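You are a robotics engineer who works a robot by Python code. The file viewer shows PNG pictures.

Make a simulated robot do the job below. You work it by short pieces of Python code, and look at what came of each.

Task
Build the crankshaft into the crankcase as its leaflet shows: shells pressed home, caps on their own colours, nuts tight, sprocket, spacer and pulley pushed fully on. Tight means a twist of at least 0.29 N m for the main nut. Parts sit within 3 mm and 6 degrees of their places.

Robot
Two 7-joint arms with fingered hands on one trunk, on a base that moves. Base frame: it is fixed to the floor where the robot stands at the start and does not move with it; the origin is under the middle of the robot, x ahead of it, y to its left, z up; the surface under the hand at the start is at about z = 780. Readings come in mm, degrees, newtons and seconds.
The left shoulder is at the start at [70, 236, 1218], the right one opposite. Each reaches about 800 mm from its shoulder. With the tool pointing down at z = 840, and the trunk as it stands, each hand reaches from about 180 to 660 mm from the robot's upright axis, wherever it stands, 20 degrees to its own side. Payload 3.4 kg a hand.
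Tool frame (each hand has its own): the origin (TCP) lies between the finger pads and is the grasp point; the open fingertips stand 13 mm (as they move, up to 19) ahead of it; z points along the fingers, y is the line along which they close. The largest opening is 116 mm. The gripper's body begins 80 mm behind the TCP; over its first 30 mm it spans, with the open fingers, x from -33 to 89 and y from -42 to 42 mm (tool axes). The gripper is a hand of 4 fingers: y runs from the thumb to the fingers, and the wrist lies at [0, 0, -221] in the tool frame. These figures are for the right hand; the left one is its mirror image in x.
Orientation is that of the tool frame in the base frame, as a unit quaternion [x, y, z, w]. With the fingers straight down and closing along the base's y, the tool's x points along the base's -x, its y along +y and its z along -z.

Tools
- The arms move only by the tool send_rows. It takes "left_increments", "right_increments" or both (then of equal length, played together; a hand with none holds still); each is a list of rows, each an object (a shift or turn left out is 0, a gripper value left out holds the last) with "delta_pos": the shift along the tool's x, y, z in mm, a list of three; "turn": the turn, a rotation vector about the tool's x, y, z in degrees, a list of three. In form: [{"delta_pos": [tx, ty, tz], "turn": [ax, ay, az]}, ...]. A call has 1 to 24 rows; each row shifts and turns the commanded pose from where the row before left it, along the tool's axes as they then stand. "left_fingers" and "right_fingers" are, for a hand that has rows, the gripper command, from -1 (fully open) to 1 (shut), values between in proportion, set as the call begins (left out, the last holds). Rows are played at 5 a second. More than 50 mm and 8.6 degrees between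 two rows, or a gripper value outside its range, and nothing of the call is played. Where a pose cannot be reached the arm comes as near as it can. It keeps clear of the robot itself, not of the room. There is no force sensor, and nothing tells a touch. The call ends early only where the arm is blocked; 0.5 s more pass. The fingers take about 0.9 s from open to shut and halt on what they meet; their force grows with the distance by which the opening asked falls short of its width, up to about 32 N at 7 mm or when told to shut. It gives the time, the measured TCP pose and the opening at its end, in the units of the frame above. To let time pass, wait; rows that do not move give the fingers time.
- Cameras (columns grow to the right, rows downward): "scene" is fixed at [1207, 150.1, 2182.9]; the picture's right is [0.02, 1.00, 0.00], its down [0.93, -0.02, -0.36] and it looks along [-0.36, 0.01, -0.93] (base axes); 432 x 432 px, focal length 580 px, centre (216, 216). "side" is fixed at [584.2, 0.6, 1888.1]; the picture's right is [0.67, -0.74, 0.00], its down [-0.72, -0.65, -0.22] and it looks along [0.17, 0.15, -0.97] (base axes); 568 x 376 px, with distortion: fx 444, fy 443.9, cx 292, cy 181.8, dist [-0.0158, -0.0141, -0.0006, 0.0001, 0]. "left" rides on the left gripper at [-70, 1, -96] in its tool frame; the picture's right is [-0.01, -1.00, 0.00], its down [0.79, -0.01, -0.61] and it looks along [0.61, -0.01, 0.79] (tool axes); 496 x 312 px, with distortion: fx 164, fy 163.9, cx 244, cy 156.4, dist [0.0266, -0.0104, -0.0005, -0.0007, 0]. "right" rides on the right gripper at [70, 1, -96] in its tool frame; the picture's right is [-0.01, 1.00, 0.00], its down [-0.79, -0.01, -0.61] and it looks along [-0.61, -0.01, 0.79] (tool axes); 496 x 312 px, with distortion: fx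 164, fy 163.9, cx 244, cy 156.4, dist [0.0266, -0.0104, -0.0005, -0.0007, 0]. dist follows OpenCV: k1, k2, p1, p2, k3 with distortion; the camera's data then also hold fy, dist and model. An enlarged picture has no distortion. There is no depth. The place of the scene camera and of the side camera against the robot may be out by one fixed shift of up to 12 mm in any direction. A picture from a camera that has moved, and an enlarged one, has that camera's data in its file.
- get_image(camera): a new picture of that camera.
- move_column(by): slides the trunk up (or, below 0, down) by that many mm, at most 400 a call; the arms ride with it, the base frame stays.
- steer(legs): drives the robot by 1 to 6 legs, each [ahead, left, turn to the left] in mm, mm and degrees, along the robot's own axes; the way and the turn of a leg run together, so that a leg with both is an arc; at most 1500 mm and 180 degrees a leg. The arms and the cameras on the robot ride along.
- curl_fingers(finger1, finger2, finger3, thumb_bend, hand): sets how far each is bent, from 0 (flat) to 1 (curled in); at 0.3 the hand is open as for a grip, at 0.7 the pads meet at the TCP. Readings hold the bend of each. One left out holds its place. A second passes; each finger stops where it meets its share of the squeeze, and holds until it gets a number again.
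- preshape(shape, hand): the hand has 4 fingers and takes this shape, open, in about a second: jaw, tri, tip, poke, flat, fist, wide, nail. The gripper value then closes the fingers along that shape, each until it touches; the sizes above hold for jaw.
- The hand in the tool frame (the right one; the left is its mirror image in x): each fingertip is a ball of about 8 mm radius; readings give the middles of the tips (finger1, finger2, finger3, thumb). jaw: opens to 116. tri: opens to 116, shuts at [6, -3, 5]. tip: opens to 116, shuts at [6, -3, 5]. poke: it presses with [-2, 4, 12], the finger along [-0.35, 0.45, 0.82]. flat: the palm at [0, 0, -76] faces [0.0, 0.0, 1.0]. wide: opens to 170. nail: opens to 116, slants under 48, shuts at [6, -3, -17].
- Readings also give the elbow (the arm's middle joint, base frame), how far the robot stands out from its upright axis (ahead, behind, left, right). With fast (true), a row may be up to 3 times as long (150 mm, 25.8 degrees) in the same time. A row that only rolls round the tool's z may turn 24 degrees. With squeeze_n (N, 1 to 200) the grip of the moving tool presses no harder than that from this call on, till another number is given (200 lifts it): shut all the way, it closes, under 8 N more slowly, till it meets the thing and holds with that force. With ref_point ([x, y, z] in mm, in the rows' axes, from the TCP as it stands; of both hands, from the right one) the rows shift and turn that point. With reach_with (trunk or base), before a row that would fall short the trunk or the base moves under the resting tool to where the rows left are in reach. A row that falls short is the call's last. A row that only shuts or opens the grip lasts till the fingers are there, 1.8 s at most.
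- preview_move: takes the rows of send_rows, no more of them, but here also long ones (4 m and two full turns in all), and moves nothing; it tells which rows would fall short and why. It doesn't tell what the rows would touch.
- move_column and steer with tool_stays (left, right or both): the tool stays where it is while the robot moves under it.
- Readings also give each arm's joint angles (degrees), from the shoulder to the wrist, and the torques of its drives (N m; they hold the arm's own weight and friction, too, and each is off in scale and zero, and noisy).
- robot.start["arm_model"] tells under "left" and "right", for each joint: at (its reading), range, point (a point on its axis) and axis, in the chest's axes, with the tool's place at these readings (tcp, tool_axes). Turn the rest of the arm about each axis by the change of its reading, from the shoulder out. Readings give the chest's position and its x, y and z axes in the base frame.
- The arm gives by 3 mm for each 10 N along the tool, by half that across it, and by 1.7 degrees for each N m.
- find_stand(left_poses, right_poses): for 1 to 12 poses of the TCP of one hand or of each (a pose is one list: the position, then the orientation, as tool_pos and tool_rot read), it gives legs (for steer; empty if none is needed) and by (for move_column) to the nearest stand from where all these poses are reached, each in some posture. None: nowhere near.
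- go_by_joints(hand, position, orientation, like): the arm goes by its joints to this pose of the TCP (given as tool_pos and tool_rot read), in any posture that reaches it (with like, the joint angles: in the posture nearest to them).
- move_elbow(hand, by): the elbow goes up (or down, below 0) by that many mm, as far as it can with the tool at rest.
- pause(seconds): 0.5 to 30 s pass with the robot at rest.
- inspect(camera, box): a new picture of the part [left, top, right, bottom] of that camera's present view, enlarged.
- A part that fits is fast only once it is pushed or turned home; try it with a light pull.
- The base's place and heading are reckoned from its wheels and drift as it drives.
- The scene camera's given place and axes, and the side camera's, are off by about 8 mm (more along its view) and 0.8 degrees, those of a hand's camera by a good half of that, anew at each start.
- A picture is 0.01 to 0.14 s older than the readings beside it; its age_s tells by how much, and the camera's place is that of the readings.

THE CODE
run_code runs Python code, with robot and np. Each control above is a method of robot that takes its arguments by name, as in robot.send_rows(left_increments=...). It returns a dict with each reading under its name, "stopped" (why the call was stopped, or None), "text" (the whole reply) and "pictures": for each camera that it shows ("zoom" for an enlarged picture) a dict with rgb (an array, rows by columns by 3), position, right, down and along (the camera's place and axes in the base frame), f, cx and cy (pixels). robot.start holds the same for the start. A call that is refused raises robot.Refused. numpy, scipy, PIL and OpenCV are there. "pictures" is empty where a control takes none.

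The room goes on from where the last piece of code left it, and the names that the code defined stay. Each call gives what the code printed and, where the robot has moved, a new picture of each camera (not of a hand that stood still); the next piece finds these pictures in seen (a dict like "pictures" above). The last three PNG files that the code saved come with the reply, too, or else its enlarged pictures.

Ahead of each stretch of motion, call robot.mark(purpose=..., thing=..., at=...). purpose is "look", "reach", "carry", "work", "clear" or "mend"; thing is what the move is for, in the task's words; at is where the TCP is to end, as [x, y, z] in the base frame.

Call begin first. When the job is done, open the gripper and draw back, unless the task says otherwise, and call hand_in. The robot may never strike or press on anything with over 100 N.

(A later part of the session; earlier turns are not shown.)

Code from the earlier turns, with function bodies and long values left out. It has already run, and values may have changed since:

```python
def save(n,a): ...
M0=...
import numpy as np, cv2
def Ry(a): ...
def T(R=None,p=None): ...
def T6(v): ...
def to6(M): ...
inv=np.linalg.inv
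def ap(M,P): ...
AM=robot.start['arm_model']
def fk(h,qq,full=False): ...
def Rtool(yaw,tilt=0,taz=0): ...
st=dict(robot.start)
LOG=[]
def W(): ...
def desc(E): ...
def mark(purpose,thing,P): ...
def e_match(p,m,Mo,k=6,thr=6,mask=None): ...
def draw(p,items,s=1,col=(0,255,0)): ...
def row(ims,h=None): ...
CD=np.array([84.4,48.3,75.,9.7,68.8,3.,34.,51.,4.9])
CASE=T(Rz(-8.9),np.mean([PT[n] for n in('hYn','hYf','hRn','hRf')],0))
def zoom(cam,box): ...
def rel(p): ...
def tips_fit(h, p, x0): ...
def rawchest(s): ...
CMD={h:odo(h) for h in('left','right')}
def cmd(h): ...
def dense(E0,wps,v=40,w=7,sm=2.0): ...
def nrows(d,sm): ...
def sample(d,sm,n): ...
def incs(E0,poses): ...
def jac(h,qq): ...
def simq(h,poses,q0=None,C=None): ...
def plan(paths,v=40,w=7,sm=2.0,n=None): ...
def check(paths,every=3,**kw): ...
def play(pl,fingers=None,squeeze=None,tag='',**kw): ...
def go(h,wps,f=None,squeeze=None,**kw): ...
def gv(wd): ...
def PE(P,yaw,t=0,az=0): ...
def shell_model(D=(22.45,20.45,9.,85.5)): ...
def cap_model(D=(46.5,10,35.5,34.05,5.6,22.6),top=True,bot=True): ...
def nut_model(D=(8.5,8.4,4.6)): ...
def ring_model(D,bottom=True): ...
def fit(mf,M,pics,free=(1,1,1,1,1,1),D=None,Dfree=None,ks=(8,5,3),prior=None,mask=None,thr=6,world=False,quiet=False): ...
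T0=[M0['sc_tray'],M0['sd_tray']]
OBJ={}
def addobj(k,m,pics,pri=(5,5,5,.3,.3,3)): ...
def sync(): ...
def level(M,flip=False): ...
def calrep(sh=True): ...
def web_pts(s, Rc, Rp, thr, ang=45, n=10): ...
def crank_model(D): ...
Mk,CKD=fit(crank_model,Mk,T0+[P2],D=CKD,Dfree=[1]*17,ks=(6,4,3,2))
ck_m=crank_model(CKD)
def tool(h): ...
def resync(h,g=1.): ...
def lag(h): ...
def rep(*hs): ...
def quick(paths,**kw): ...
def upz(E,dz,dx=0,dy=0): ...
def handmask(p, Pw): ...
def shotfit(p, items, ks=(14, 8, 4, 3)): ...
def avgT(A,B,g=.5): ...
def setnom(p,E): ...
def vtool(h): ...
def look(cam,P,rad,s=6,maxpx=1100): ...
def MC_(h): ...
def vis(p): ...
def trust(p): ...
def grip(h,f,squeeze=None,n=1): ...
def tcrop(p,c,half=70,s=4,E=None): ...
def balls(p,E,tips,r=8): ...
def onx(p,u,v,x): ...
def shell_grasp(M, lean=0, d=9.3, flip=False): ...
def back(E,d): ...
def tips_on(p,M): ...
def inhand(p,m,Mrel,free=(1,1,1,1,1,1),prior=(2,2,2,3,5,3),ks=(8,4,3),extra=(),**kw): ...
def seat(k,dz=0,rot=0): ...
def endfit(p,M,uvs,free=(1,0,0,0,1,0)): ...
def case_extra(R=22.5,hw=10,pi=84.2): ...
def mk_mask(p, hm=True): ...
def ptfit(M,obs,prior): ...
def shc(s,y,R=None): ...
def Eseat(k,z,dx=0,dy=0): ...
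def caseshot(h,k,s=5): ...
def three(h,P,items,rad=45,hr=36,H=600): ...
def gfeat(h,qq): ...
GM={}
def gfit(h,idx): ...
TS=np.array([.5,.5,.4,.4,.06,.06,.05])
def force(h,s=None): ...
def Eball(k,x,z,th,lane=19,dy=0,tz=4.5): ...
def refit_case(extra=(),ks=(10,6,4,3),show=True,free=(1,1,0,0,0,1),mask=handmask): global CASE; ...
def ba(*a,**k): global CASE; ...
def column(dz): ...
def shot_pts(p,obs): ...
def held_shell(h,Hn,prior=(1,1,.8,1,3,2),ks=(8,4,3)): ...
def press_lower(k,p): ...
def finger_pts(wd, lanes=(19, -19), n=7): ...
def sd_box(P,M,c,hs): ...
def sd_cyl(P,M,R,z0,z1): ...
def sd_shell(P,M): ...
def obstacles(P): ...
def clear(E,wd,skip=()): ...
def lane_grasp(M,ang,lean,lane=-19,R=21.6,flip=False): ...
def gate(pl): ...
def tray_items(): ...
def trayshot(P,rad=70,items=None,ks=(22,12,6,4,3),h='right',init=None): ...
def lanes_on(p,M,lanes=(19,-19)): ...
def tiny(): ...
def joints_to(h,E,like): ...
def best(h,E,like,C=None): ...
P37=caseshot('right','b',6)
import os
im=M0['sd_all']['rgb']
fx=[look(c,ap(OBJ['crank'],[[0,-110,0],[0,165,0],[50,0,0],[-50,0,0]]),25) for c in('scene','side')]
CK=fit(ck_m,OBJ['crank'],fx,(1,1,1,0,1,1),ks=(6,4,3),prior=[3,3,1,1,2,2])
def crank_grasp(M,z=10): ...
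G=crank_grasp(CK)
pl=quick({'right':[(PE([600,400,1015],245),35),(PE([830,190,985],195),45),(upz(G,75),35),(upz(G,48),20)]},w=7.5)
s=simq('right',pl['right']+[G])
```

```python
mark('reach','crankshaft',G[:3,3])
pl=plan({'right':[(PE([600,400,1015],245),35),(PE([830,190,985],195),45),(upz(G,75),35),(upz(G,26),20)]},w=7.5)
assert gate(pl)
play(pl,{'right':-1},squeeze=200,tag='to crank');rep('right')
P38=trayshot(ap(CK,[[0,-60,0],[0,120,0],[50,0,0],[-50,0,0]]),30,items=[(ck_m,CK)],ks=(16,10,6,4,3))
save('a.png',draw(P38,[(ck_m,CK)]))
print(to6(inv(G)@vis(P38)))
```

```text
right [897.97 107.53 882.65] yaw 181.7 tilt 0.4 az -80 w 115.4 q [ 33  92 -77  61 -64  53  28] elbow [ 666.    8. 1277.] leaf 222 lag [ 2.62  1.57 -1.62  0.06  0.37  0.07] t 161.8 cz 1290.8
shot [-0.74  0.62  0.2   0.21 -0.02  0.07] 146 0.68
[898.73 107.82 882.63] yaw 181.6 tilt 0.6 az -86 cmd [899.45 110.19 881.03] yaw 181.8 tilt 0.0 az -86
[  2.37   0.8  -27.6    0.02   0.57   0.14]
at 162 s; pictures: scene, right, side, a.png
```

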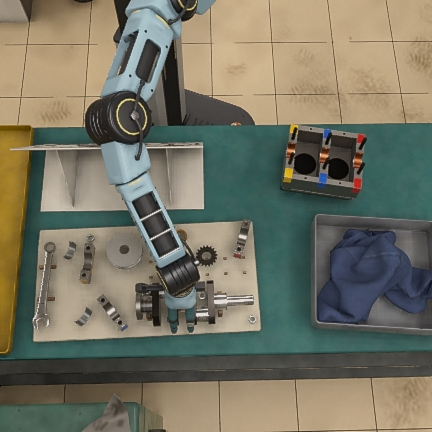

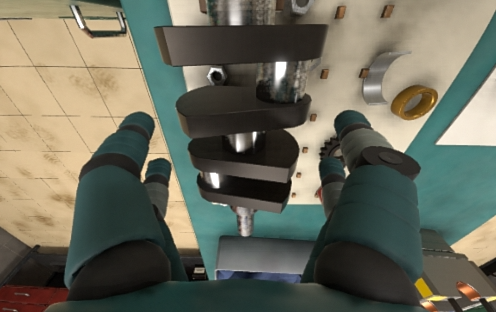

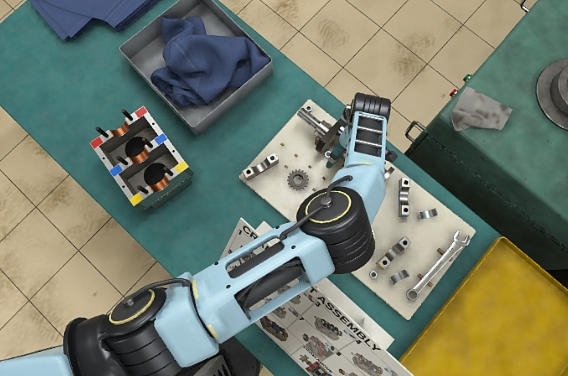

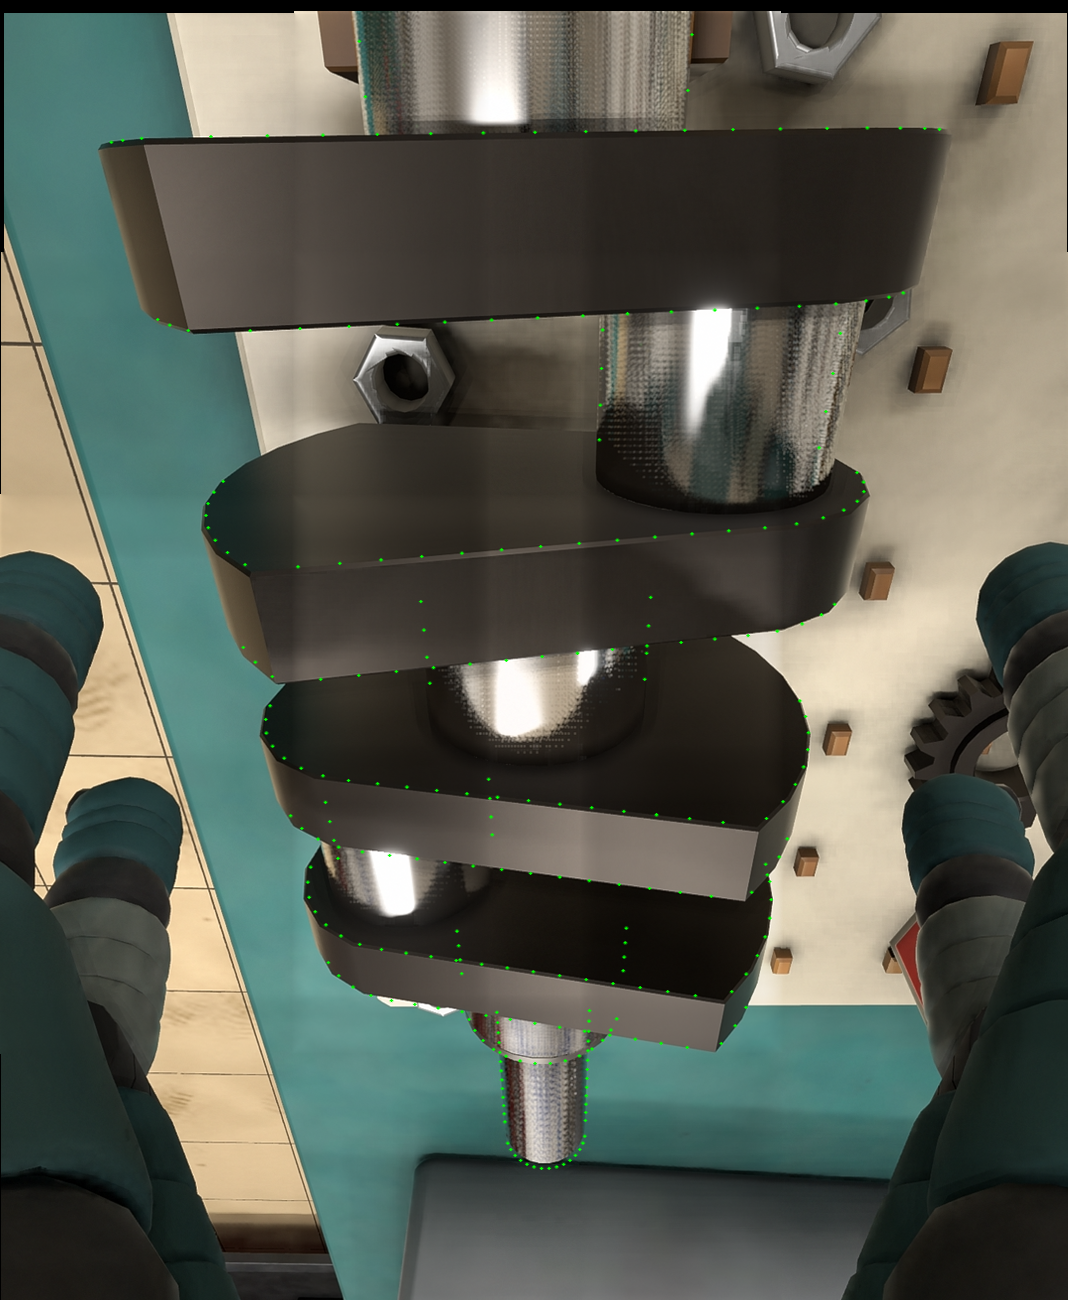

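```python
trust(P38)
go('right',[(upz(G,12),12),(G,8)],sm=1)
F0=force('right');print(F0)
grip('right',1,200,n=2);rep('right');print(st['right_fingertips'],force('right'))
P39=trayshot(ap(CK,[[0,-60,0],[0,120,0],[50,0,0],[-50,0,0]]),30,items=[(ck_m,CK)],ks=(10,6,4,3))
save('a.png',cv2.resize(draw(P39,[(ck_m,CK)]),None,fx=.7,fy=.7))
print(to6(inv(G)@vis(P39)))
```

```text
[0.09 0.25 1.16 0.13 0.08 0.05]
right [898.33 111.43 855.74] yaw 181.7 tilt 0.5 az 101 w 95.2 q [ 31  87 -78  55 -61  51  25] elbow [ 666.   21. 1257.] leaf 205 lag [-1.27  1.08 -0.72 -0.08 -0.53  0.06] t 164.5 cz 1290.8
[[18.5, 54.8, 4.1], [-19.4, 53.2, 4.6], [-19.5, -56.1, 5.1], [19.2, -53.7, 4.7]] [0.27 1.25 0.48 0.22 0.01 0.03]
shot [-0.13  0.67 -0.41 -0.04 -0.22 -0.15] 132 0.59
[898.9  111.78 856.53] yaw 181.7 tilt 0.5 az 71 cmd [899.45 110.19 855.03] yaw 181.8 tilt 0.0 az -86
[-1.6   0.5  -1.5   0.19 -0.56  0.08]
at 165 s; pictures: scene, right, side, a.png
```

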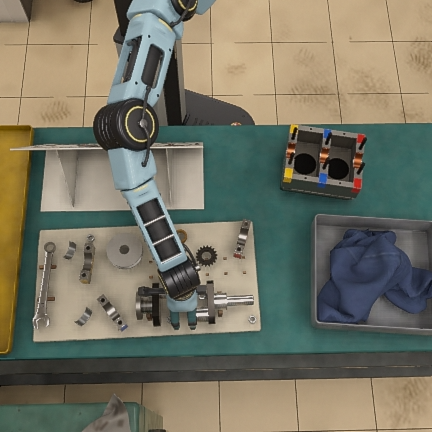

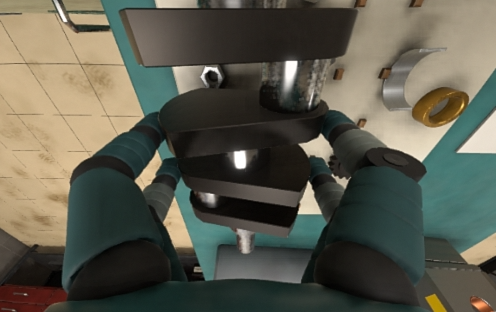

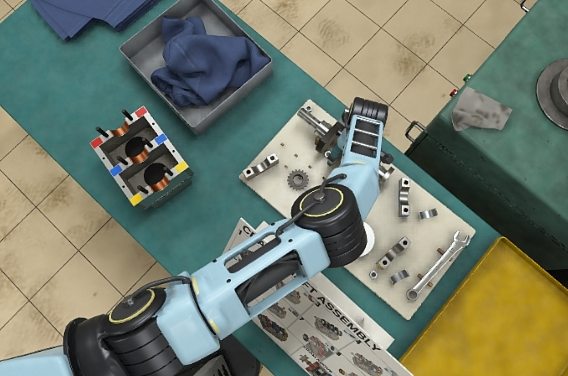

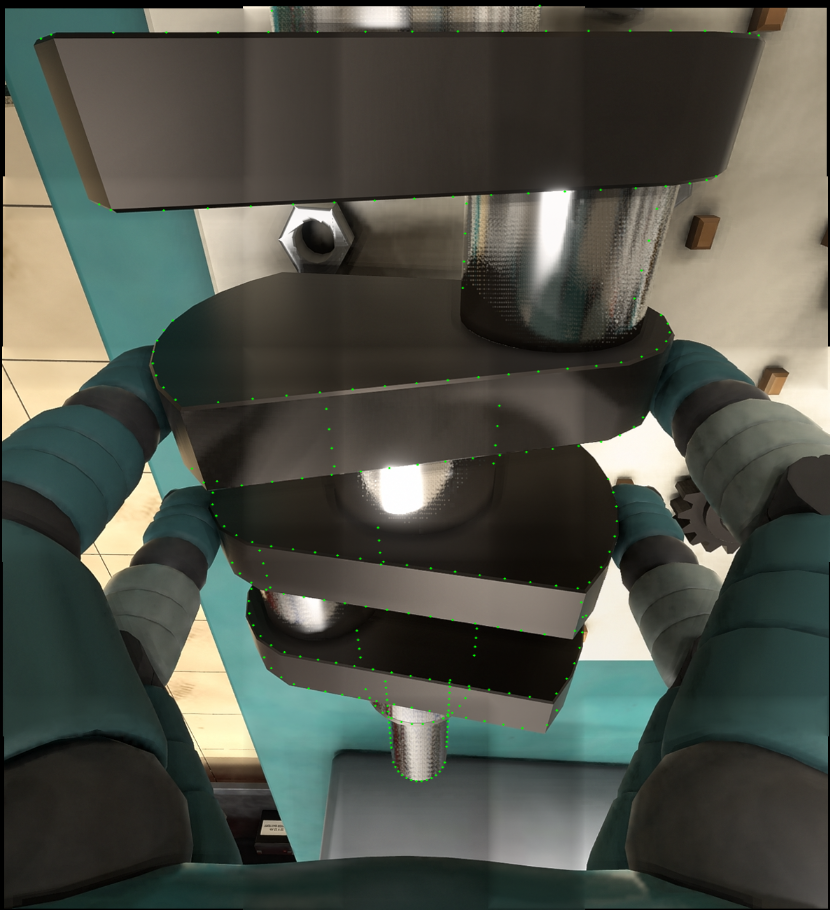

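```python
HK=inv(vis(P39))@CK;print(to6(HK))
mark('carry','crankshaft',ap(CASE,[0,0,14]))
go('right',[(upz(cmd('right'),16),5)],sm=1);rep('right');print(st['right_fingertips'],force('right'))
p=look('right',ap(CK,[[0,-60,10],[0,120,10],[50,0,10],[-50,0,10]]),30,5,1300)
HK2=inhand(p,ck_m,HK,prior=(3,3,5,3,3,2),ks=(16,10,6,4,3));print(to6(inv(HK)@HK2), to6(vis(p)@HK2))
save('a.png',cv2.resize(draw(p,[(ck_m,vis(p)@HK2)]),None,fx=.6,fy=.6))
```

```text
[   1.71   -0.46   11.49  126.82 -126.99   -0.41]
right [899.43 110.78 857.99] yaw 181.7 tilt 0.6 az 141 w 95.4 q [ 31  89 -78  58 -62  51  26] elbow [ 665.   16. 1264.] leaf 209 lag [-0.6   0.01 13.04 -0.47 -0.44  0.03] t 165.8 cz 1290.8
[[18.5, 54.8, 4.1], [-19.1, 53.1, 4.6], [-19.5, -56.1, 5.1], [18.5, -53.4, 5.0]] [  2.46   1.64 -33.42   0.43   0.1    0.03]
  fit [-0.09  0.08 -1.1  -0.01  0.   -0.01] sd [0.07 0.04 0.06 0.06 0.13 0.04] n [141] med [0.63]
[-0.09  0.08 -1.1  -0.01  0.   -0.01] [899.74 109.23 845.39  -0.17   0.65   1.8 ]
at 166 s; pictures: scene, left, side, a.png
```

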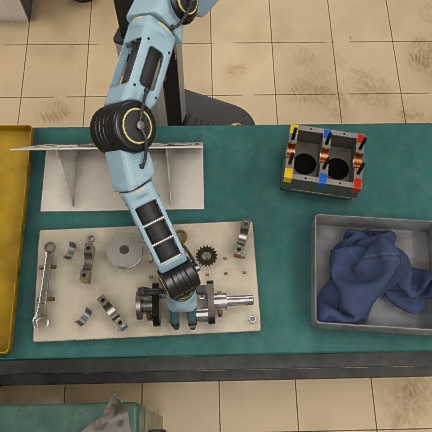

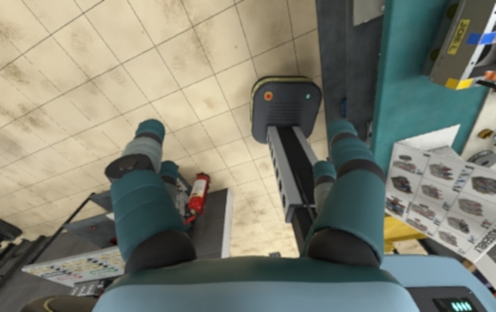

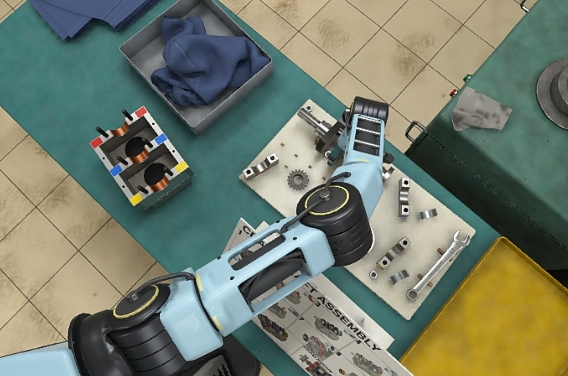

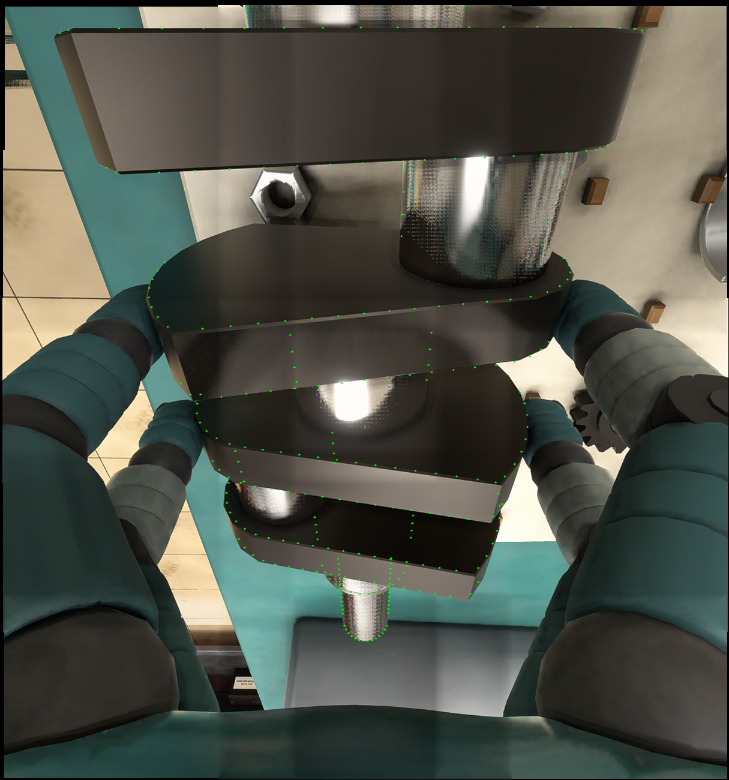

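```python
for l in LOG[-4:]: print(l[0],l[2]['right_joint torques'],l[2]['right_tool_pos'],l[2]['right_joint angles'],l[2]['chest position'],l[2]['chest axes'][2])
print(GM['right'],TS)
print({k:v for k,v in AM['right'].items() if k not in('point','axis','tool_axes')})
fx2=[look(c,ap(OBJ['crank'],[[0,-110,0],[0,165,0],[50,0,0],[-50,0,0]]),25) for c in('scene','side')]
mk=lambda p,Pw:(np.abs(ap(inv(CK),Pw)[:,1])>60)
for f_ in (fx,fx2):
    M=fit(ck_m,CK,f_,(1,1,1,1,0,1),ks=(6,4,3),prior=[3,3,5,2,2,2],mask=mk);print(to6(M))
save('a.png',row([draw(q,[(ck_m,CK)]) for q in fx2],700))
print(st['text'][:900])
```

```text
to crank [4.17, 12.29, 3.89, -2.44, 0.01, -0.04, 0.14] [896.9, 116.2, 883.5] [32.7, 91.6, -77.1, 60.9, -63.7, 53.1, 27.5] [158.3, 119.5, 1290.8] [0.0015, 0.0012, 1.0]
 [4.12, 11.69, 3.43, -2.44, 0.0, 0.0, 0.13] [896.7, 120.1, 855.9] [31.4, 86.8, -77.7, 55.4, -61.2, 51.3, 24.7] [158.3, 119.5, 1290.8] [0.0015, 0.0012, 1.0]
 [4.19, 11.85, 3.29, -2.18, 0.05, 0.1, 0.11] [896.7, 120.2, 856.2] [31.4, 86.9, -77.7, 55.4, -61.2, 51.3, 24.6] [158.2, 119.5, 1290.8] [0.0014, 0.0012, 1.0]
 [9.27, 26.18, 8.89, -7.0, -0.4, 0.24, 0.12] [897.8, 118.6, 858.5] [31.2, 88.9, -77.8, 58.5, -61.5, 50.9, 25.9] [164.6, 121.2, 1290.8] [0.007, 0.0017, 1.0]
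[ 1.29  1.88 -0.19  1.35  0.49  0.02  0.01 -0.02  0.   -0.    0.    0.    0.38 -0.25  0.21 -0.44  0.08  0.03  0.08] [0.5  0.5  0.4  0.4  0.06 0.06 0.05]
{'at': [74.91, 31.1, -56.49, 86.7, -105.77, 113.99, 138.37], 'range': [[-66.0, 170.0], [-23.0, 147.0], [-147.0, 147.0], [2.0, 144.0], [-164.0, 164.0], [-115.0, 115.0], [-172.0, 172.0]], 'slides': [False, False, False, False, False, False, False], 'tcp': [516.3, -166.2, -152.3]}
  fit [-0.06  0.02 -0.04  0.18  0.01] sd [0.08 0.05 0.23 0.12 0.04] n [131, 142] med [0.35, 0.28]
[899.4  110.21 844.99   0.14   0.     1.77]
  fit [-0.02 -0.08 -0.07  0.15  0.01] sd [0.1  0.06 0.3  0.15 0.05] n [121, 107] med [0.34, 0.35]
[899.44 110.1  844.96   0.1    0.     1.76]
clock: 165.8
left_tool_pos: [35.5, 575.0, 1170.7]
left_tool_rot: [-0.568, 0.823, 0.0, -0.001]
left_grip_width: 115.9
left_shape: jaw
left_bend: [0.3, 0.3, 0.3, 0.3]
left_fingertips: [[-18.8, 66.0, 5.3], [19.2, 65.8, 5.2], [18.7, -65.3, 4.8], [-19.5, -66.0, 4.9]]
left_joint angles: [66.7, 68.3, -44.1, 122.6, 96.1, -114.6, 142.3]
left_joint torques: [7.23, 3.56, 4.05, -0.43, 0.06, 0.09, -0.1]
left_elbow: [-228.9, 465.6, 1264.5]
right_tool_pos: [897.8, 118.6, 858.5]
right_tool_rot: [0.721, -0.693, -0.005, 0.0]
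right_grip_width: 95.4
right_shape: jaw
right_bend: [0.38, 0.39, 0.37, 0.38]
right_fingertips: [[18.5, 54.8, 4.1], [-19.1, 53.1, 4.6], [-19.5, -56.1, 5.1], [18.5, -53.4, 5.0]]
right_joint angles: [31.2, 88.9, -77.8, 58.5, -61.5, 50.9, 25.9]
right_joint torques: [9.27, 26.18, 8.89, -7.0, -0.4, 0.24, 0.12]
right_elbow: [665.3, 22.0, 1263.8]
right joints allow a turn about the tool's z o
at 166 s; pictures: none, as the robot has not moved
```

```python
go('right',[(upz(cmd('right'),6),2.5)],sm=.5);rep('right');print(st['right_fingertips'],force('right'),st['right_joint torques'])
p=look('right',ap(CK,[[0,-60,10],[0,120,10],[50,0,10],[-50,0,10]]),30,5,1300)
HK3=inhand(p,ck_m,HK2,prior=(3,3,5,3,3,2),ks=(16,10,6,4,3));print(to6(inv(HK)@HK3), to6(vis(p)@HK3))
fx2=[look(c,ap(OBJ['crank'],[[0,-110,0],[0,165,0],[50,0,0],[-50,0,0]]),25) for c in('scene','side')]
M=fit(ck_m,CK,fx2,(1,1,1,1,0,1),ks=(8,6,4,3),prior=[3,3,5,2,2,2],mask=mk);print(to6(M))
save('a.png',cv2.resize(draw(p,[(ck_m,vis(p)@HK3)]),None,fx=.5,fy=.5))
```

```text
right [890.42 109.89 888.83] yaw 182.2 tilt 1.3 az 132 w 22.0 q [ 32  91 -77  59 -61  54  24] elbow [ 665.    9. 1275.] leaf 221 lag [  0.04   9.04 -11.8   -0.81  -1.    -0.44] t 167.1 cz 1290.8
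[[18.9, 0.6, -4.1], [-19.3, 29.0, 5.5], [-19.5, -0.9, -4.5], [18.5, -10.6, 0.9]] [  0.6  -19.57  20.01   0.22  -0.03   0.36] [3.1, 10.76, 3.26, -6.34, -1.32, -4.08, 0.44]
  fit [-1.2  -0.47  0.79 -0.71 -3.78  0.45] sd [0.1  0.21 0.21 0.23 0.38 0.1 ] n [16] med [0.45]
[-1.29 -0.39 -0.3  -0.71 -3.78  0.44] [889.5  107.94 877.03  -0.25  -2.79   2.72]
  fit [-0.05 -0.78 -0.45  0.07 -0.04] sd [0.1  0.07 0.34 0.16 0.05] n [131, 95] med [0.48, 0.38]
[899.43 109.4  844.58   0.02  -0.     1.72]
at 170 s; pictures: scene, right, left, side, a.png
```

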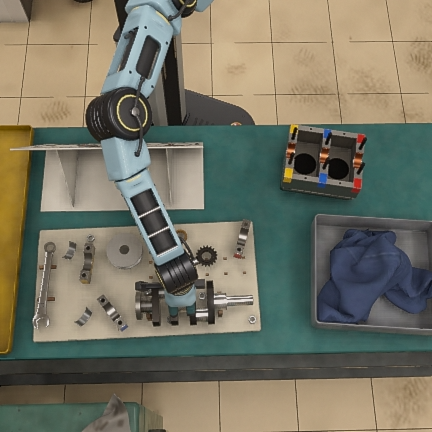

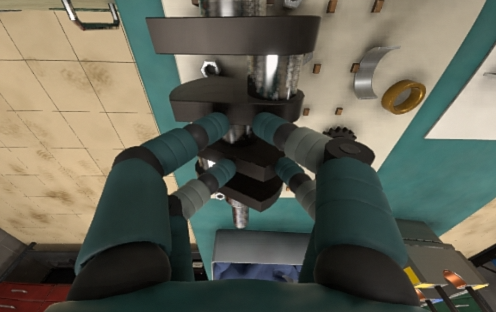

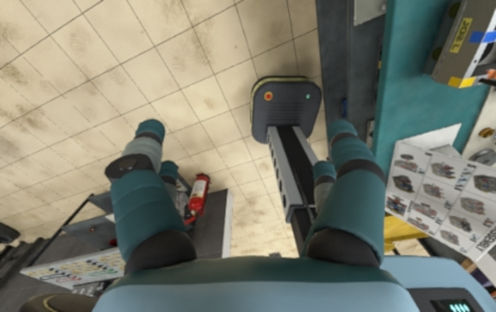

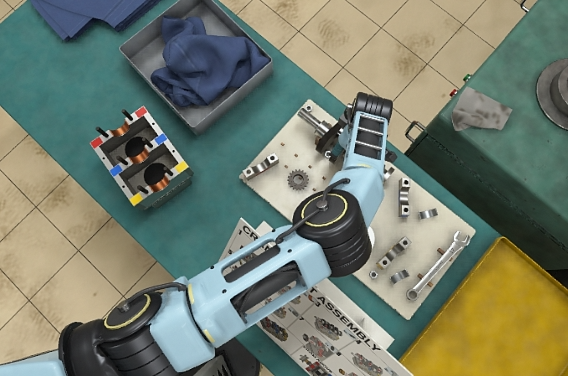

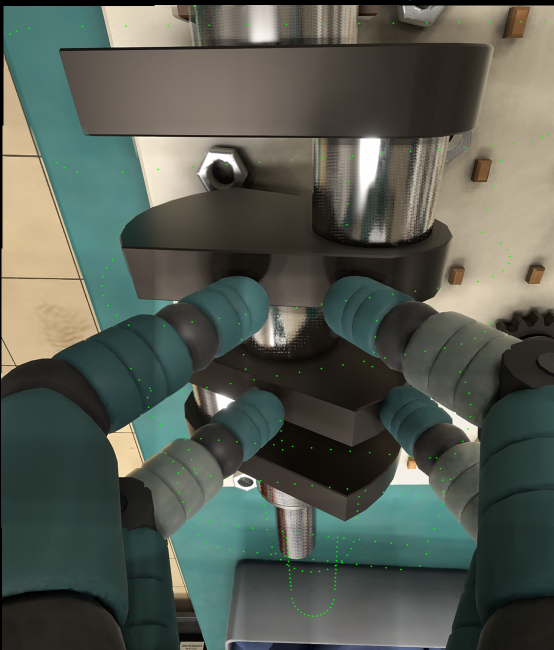

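```python
E=tool('right');p['mask']=handmask
best_=None
for r_ in(-30,-20,-10,0,10,20,30):
    M=fit(ck_m,CK@T(Ry(r_)),[p]+fx2,(1,1,1,1,1,1),ks=(10,6,4,3),prior=[2,2,2,1,10,1],quiet=True)
    n=[len(e_match(q,ck_m,M,2,6,q.get('mask'))[0]) for q in [p]+fx2];print(r_,to6(inv(CK)@M),n)
    if best_ is None or sum(n)>best_[0]: best_=(sum(n),M)
M=best_[1]
save('a.png',row([draw(q,[(ck_m,M)]) for q in [p,fx2[0]]],650))
```

```text
-30 [  0.12  -0.79   0.23  -0.47 -27.88   0.12] [38, 174, 126]
-20 [  0.2   -0.85   0.9   -0.74 -18.77   0.17] [46, 189, 131]
-10 [ 0.01 -0.72 -0.31 -0.14 -3.24 -0.02] [45, 220, 139]
0 [ 0.08 -0.79 -0.01 -0.23  7.49  0.02] [43, 233, 154]
10 [-0.06 -0.72 -0.68  0.07 16.85 -0.02] [75, 231, 145]
20 [-0.04 -0.75 -0.41  0.04 18.01  0.01] [72, 234, 145]
30 [ 0.11 -0.82  0.38 -0.27 28.36  0.  ] [57, 229, 131]
at 170 s; pictures: a.png
```

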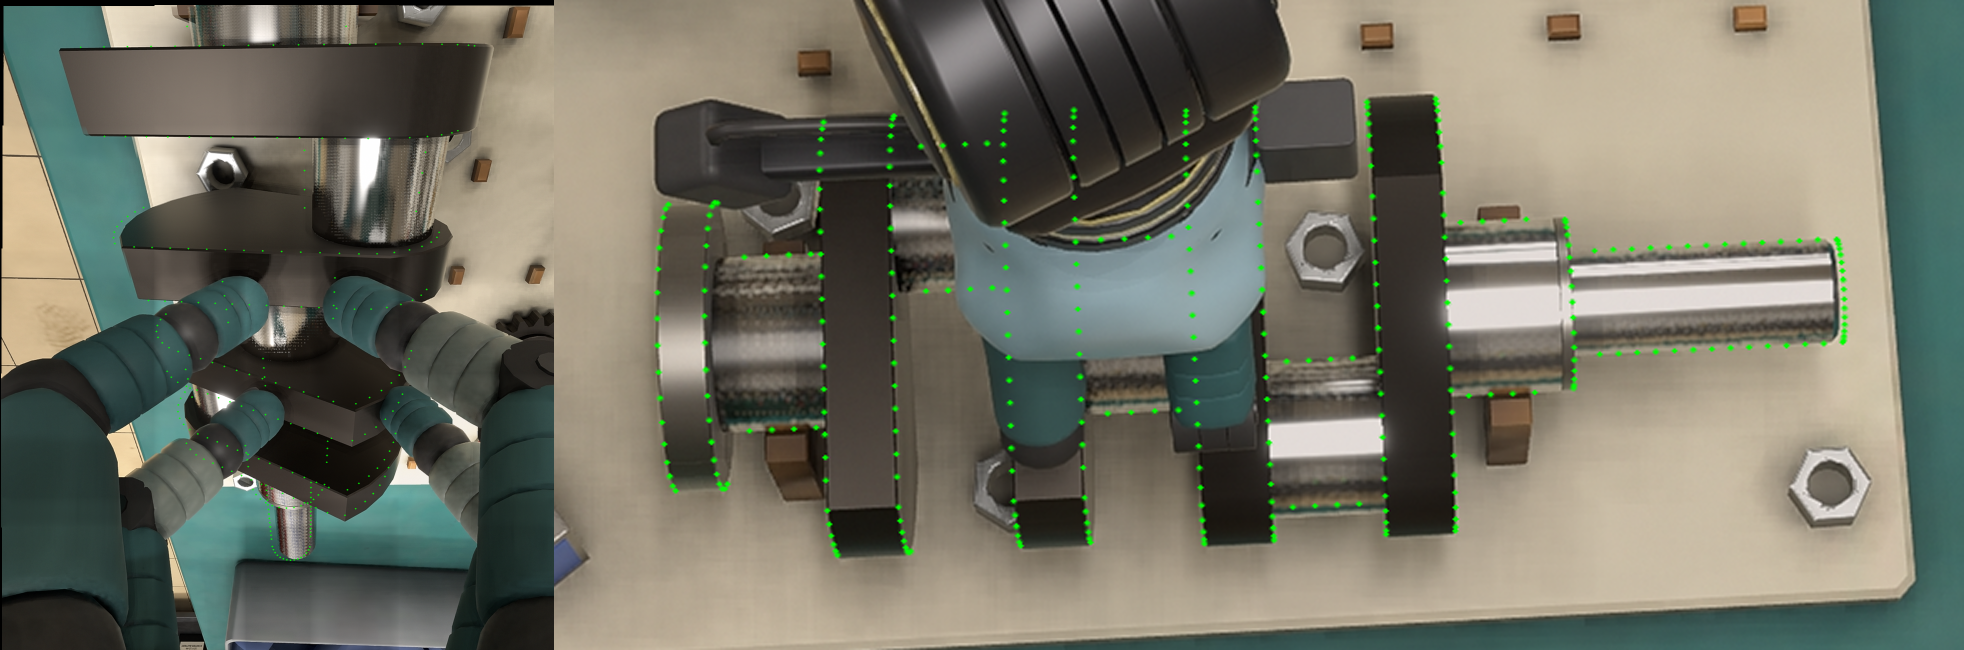

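```python
CKr=best_[1];CK=T(CK[:3,:3],[899.5,109.4,845.0])
mark('mend','crankshaft',CK[:3,3])
E=upz(cmd('right'),0,0.5,-2.0)
G1=upz(E,905-E[2,3])
pl=plan({'right':[(G1,14),(upz(G1,1),0.4),(upz(E,850-E[2,3]),18)]},sm=1.2);print(len(pl['right']),[round(x[2,3]) for x in pl['right']])
assert gate(pl)
play(pl,{'right':-1},tag='release');rep('right');print(force('right'))
def crankshot(M0_,ks=(14,8,4,3)):
    p=look('right',ap(M0_,[[0,-60,10],[0,120,10],[50,0,10],[-50,0,10]]),30,5,1300)
    bst=None
    for r_ in(-8,0,8):
        M=fit(ck_m,M0_@T(Ry(r_)),[p],ks=ks,prior=[3,3,3,1,10,1],quiet=True);n=len(e_match(p,ck_m,M,2,6,p.get('mask'))[0])
        if bst is None or n>bst[0]: bst=(n,M)
    H=inv(vis(p))@bst[1];print('n',bst[0],'crank in hand',to6(T(Rtool(180))@H),'world',to6(bst[1]))
    save('a.png',cv2.resize(draw(p,[(ck_m,bst[1])]),None,fx=.5,fy=.5));return p,H
P40,H=crankshot(CKr)
```

```text
9 [883, 896, 905, 906, 905, 892, 874, 857, 850]
right [898.78 108.32 850.3 ] yaw 181.7 tilt 0.4 az 110 w 114.8 q [ 30  86 -77  54 -60  51  24] elbow [ 665.   24. 1249.] leaf 199 lag [-0.16  1.17 -0.3  -0.14 -0.45  0.06] t 172.6 cz 1289.4
[-0.27 -0.01  0.74  0.05  0.16  0.05]
n 112 crank in hand [-0.39  1.52 -5.84 -0.05 18.36  0.13] world [898.33 109.87 844.47   0.08  18.49   1.88]
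at 173 s; pictures: scene, right, left, side, a.png
```

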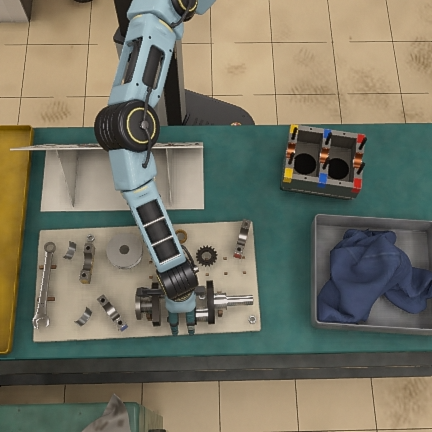

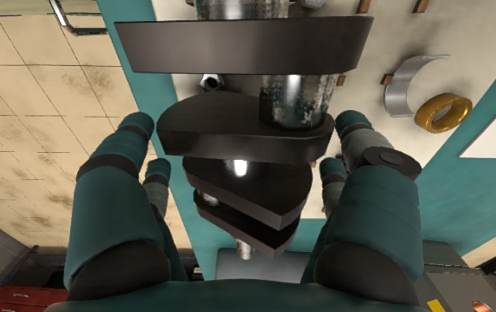

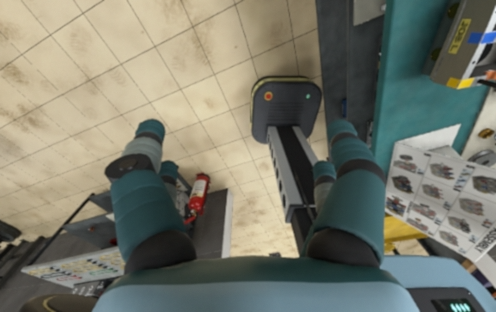

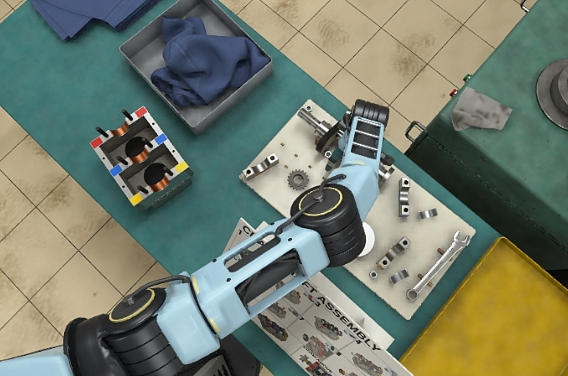

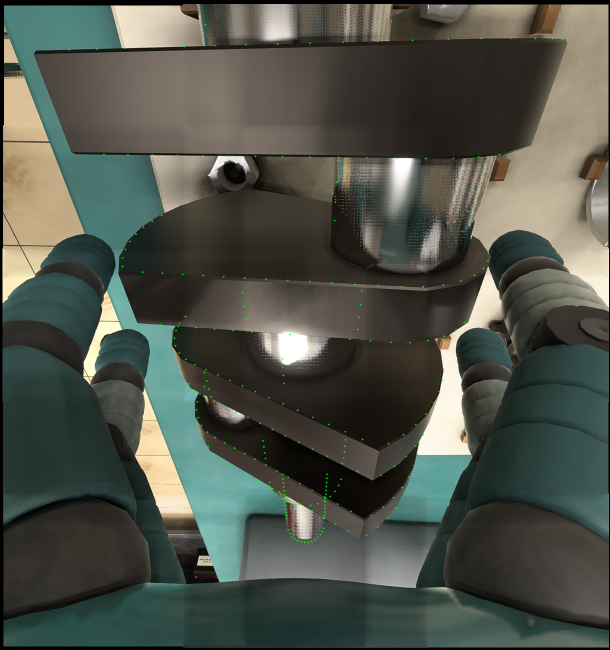

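```python
CMD['right']=inv(W())@(CK@T(Ry(18.4))@inv(H))@T6([0,0,0,0,0,0]) if False else CMD['right']
# hand pose as seen against the crank's axis (roll about the axis from the readings)
Cw=vis(P40)@H;Cl=T(CK[:3,:3],Cw[:3,3]);shift=CK[:3,3]-Cw[:3,3]
CMD['right']=inv(W())@T(None,shift)@vis(P40)
def rollE(E,C,a): return C@T(Ry(a))@inv(C)@E
G=crank_grasp(CK,-3)
mark('mend','crankshaft',G[:3,3])
go('right',[(G,6)],sm=.5)
grip('right',1,200,n=2);print(st['right_fingertips'],force('right'))
pl=quick({'right':[(upz(G,9),5)]+[(upz(rollE(G,CK,-a),9),40,4.5) for a in(6,12,18.6)]+[(rollE(G,CK,-18.6),6)]},sm=1);assert gate(pl)
play(pl,tag='roll');rep('right');print(st['right_fingertips'],force('right'))
P41,H=crankshot(CK)
```

```text
[[18.6, 52.5, 4.2], [-19.1, 52.7, 4.9], [-19.4, -56.5, 5.7], [18.1, -54.9, 3.7]] [ 0.73 -0.37 -2.27  0.36 -0.26  0.02]
right 9 rows; min leaf 187 max err 0.0 end [ 25  94 -80  77 -94  26  62] [ 663.   -1. 1283.] margin [ 91  52  67  50  70  63 110]
right [899.54 109.68 842.83] yaw 181.8 tilt 18.3 az 2 w 93.2 q [ 24  94 -80  77 -92  26  61] elbow [ 663.    0. 1287.] leaf 188 lag [-0.28  0.65 -0.92 -0.29 -0.16  0.02] t 177.1 cz 1289.6
[[18.5, 53.7, 4.9], [-19.1, 53.9, 5.4], [-19.4, -56.5, 5.7], [18.7, -54.7, 3.5]] [-0.88 -3.78  0.5  -0.2  -0.12 -0.07]
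n 127 crank in hand [ 0.46  0.23  2.37  0.31 18.9   0.08] world [899.23 109.89 845.22   0.39   0.6    1.92]
at 177 s; pictures: scene, right, side, a.png
```

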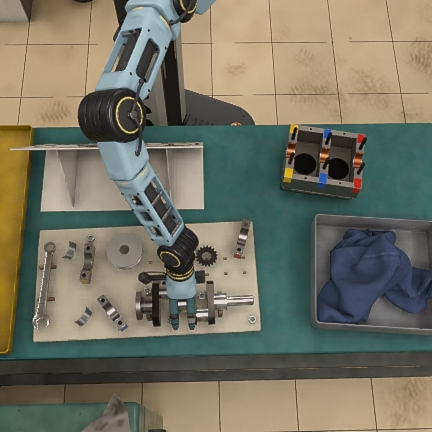

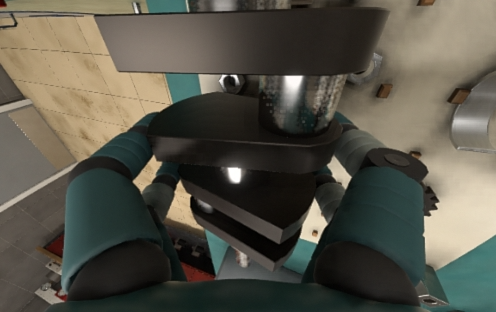

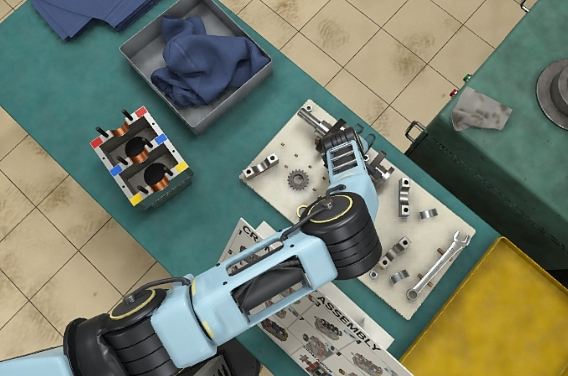

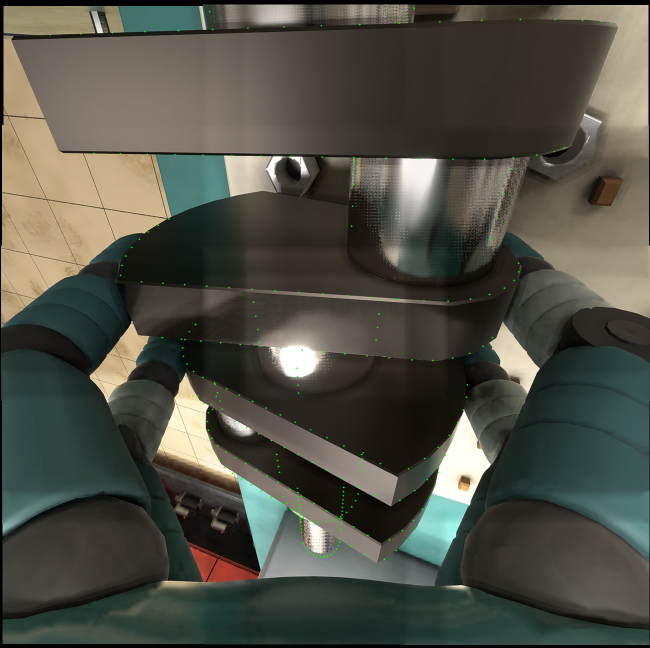

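```python
G=crank_grasp(CK,-3.5)
mark('reach','crankshaft',G[:3,3])
pl=plan({'right':[(upz(cmd('right'),.1),.07)]+[(rollE(G,CK,-a),40,6) for a in(12,6,0)]},sm=1);assert gate(pl);print(len(pl['right']))
play(pl,{'right':-1},tag='upright');rep('right')
P42,H=crankshot(CK)
```

```text
6
right [898.45 110.88 840.15] yaw 181.6 tilt 0.2 az 107 w 116.1 q [ 29  84 -76  52 -61  51  24] elbow [ 666.   27. 1243.] leaf 194 lag [-1.52  1.01  1.34 -0.05 -0.21  0.11] t 179.6 cz 1289.4
n 129 crank in hand [ 0.52 -0.99  4.72  0.01  0.81  0.13] world [899.   109.89 844.87   0.17   0.86   1.77]
at 180 s; pictures: scene, right, side, a.png
```

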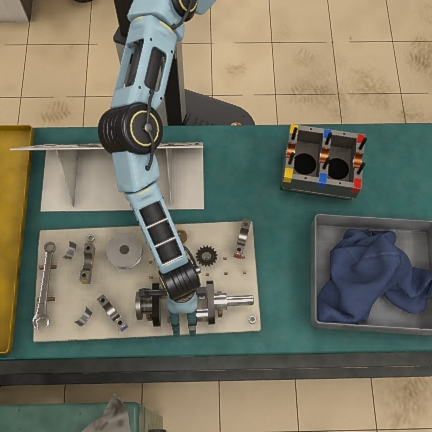

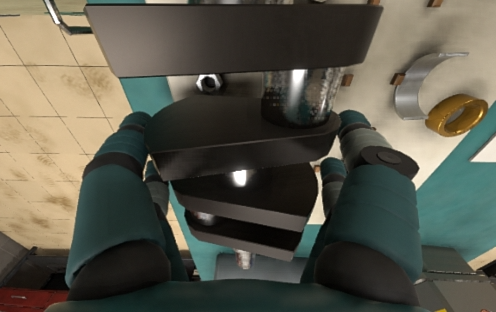

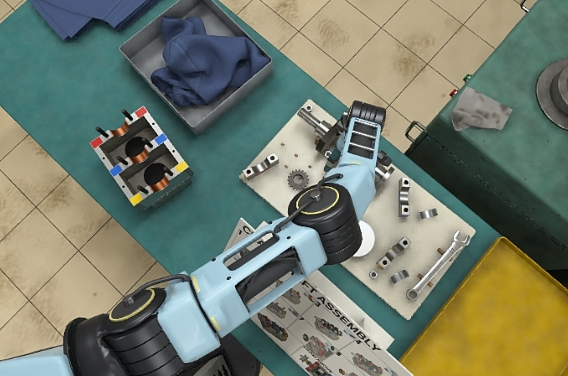

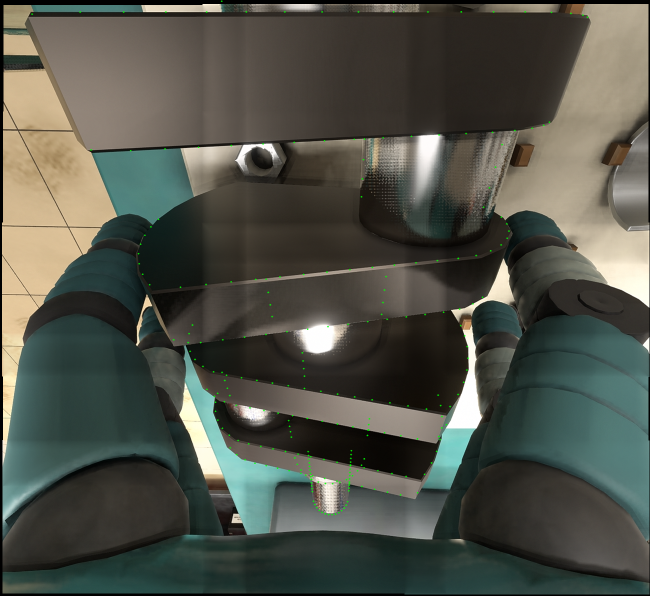

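```python
grip('right',1,200,n=2);print(st['right_fingertips'],force('right'))
mark('carry','crankshaft',ap(CASE,[0,0,14]))
go('right',[(upz(cmd('right'),12),6),(upz(cmd('right'),21),3)],sm=.5);rep('right');print(st['right_fingertips'],force('right'),st['right_joint torques'])
P43,H=crankshot(CK)
fx2=[look(c,ap(OBJ['crank'],[[0,-110,0],[0,165,0],[50,0,0],[-50,0,0]]),25) for c in('scene','side')]
M=fit(ck_m,CK,fx2,(1,1,1,1,0,1),ks=(8,6,4,3),prior=[3,3,5,2,2,2],mask=mk);print(to6(M))
```

```text
[[18.3, 57.5, 4.7], [-18.4, 53.6, 4.8], [-18.7, -56.8, 5.6], [18.4, -54.1, 5.9]] [ 0.7   1.73 -0.78  0.16 -0.06  0.11]
right [900.38 109.25 858.73] yaw 181.7 tilt 0.2 az -174 w 98.8 q [ 29  89 -75  59 -62  51  27] elbow [ 666.   15. 1267.] leaf 211 lag [ 0.18 -0.87  3.77 -0.21 -0.03  0.02] t 183.1 cz 1290.8
[[18.3, 57.5, 4.7], [-18.4, 53.6, 4.8], [-18.7, -56.8, 5.6], [18.4, -54.1, 5.9]] [  0.14   1.24 -41.83   0.41   0.08   0.04] [12.11, 29.11, 11.44, -7.44, -0.05, -0.06, 0.12]
n 38 crank in hand [ -1.64   0.93 -12.32  -1.08   0.77  -0.57] world [898.66 110.12 846.42  -1.11   0.96   1.17]
  fit [-0.14 -1.54 10.73 -1.71  0.21] sd [0.15 0.09 0.5  0.19 0.07] n [132, 73] med [0.96, 0.98]
[899.4  107.87 855.74  -1.75  -0.03   1.96]
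at 183 s; pictures: scene, right, left, side, a.png
```

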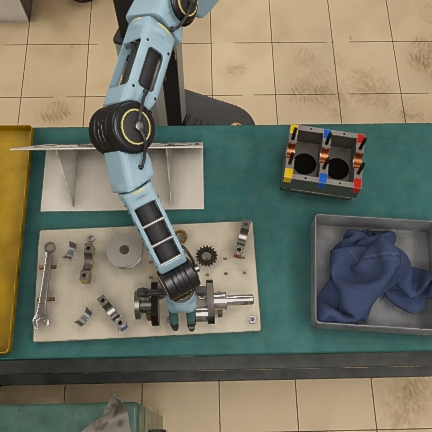

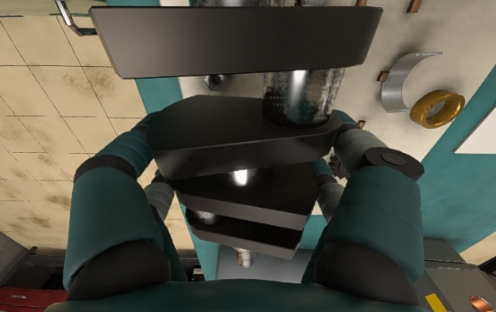

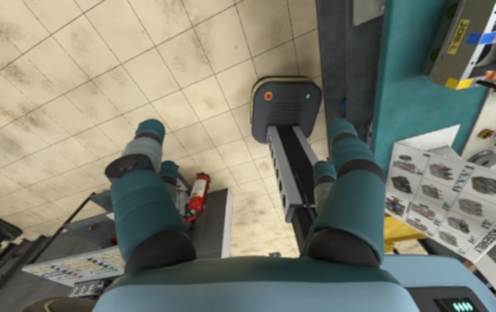

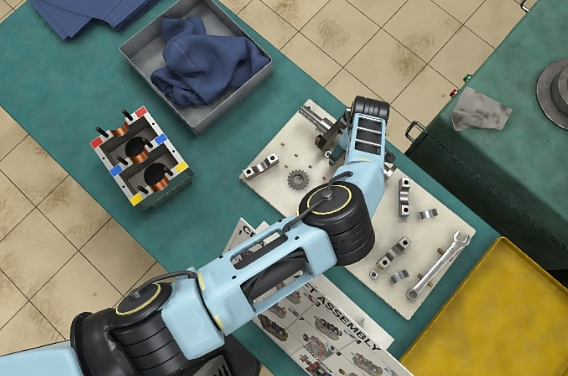

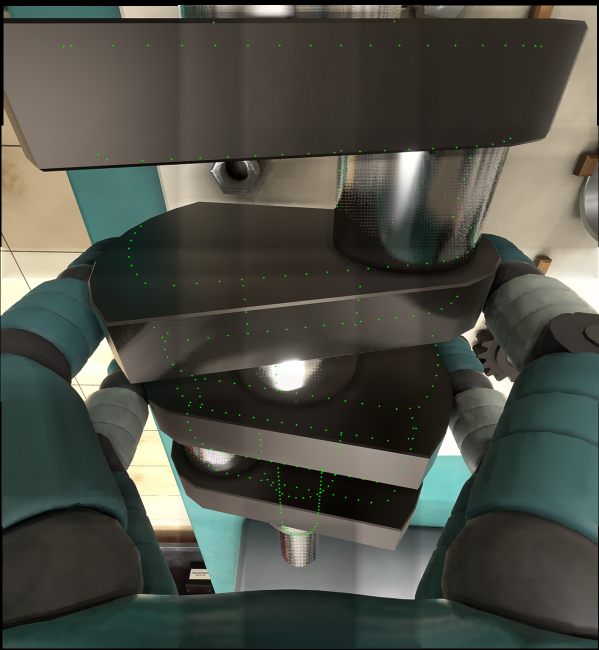

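```python
HK=inv(T(Rtool(180)))@T6([0.5,-1,4.7,0,0.8,0.1])
P43,HK=crankshot(vis(P43)@HK)
CKseat=CASE.copy()
Gs=CKseat@inv(HK);print(desc(Gs))
E0=cmd('right')
wp=[(upz(E0,45),10),(PE([850,170,965],180),18),(PE([640,385,1002],172),22),(upz(Gs,100),18),(upz(Gs,66),10)]
pl=quick({'right':wp},sm=4);print(gate(pl))
s=simq('right',pl['right']+[upz(Gs,30),Gs])
def tq(qq,F=42):
    E,p,a=fk('right',qq,True);x=GM['right'];return gfeat('right',qq)@x[:5]+np.cross(a,E[:3,3]-p)[:,2]*1e-3*F
for x,E in list(zip(s,pl['right']+[upz(Gs,30),Gs]))[::4]+[(s[-1],Gs)]: print(np.round(E[:3,3]),np.round(x[0]).astype(int),round(x[3]),np.round(tq(x[0]),0))
```

```text
n 120 crank in hand [ 0.07 -0.79  3.84 -0.35  0.76  0.19] world [900.48 108.46 862.57  -0.38   0.96   1.93]
[548.82 463.22 896.25] yaw 169.6 tilt 0.8 az 15
right 38 rows; min leaf 123 max err 0.0 end [  47   47  -55  102 -118   97  124] [ 643.  174. 1162.] margin [95 42 72 33 46 15 48]
True
[900. 109. 864.] [ 29  90 -75  61 -64  51  28] 216 [12. 29. 12. -7. -0. -0. -0.]
[899. 110. 892.] [ 30  95 -74  66 -65  53  30] 233 [12. 28. 13. -7. -0. -0. -0.]
[877. 137. 933.] [ 32 101 -70  78 -70  56  41] 252 [12. 26. 15. -6. -0. -0. -0.]
[834. 186. 967.] [ 33 105 -63  92 -77  61  57] 230 [14. 23. 17. -4. -0. -0. -0.]
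[774. 248. 978.] [ 33 101 -56 104 -86  66  76] 193 [16. 19. 18. -2. -0. -0. -0.]
[713. 310. 989.] [ 35  91 -49 110 -95  77  94] 189 [19. 15. 19.  1. -0. -0. -0.]
[653. 371. 999.] [  40   75  -47  111 -103   90  108] 192 [22. 10. 19.  4. -0.  0. -0.]
[597. 422. 999.] [  46   60  -50  109 -110   97  118] 158 [25.  6. 19.  6. -0.  0. -0.]
[553. 459. 989.] [  49   49  -54  105 -115  100  124] 133 [27.  3. 18.  7. -0.  0. -0.]
[549. 463. 964.] [  48   47  -55  103 -118   97  124] 123 [27.  3. 18.  8. -0.  0. -0.]
[549. 463. 896.] [  43   45  -59   96 -123   88  122] 101 [27.  3. 17.  9. -0.  0. -0.]
at 183 s; pictures: scene, side, a.png
```

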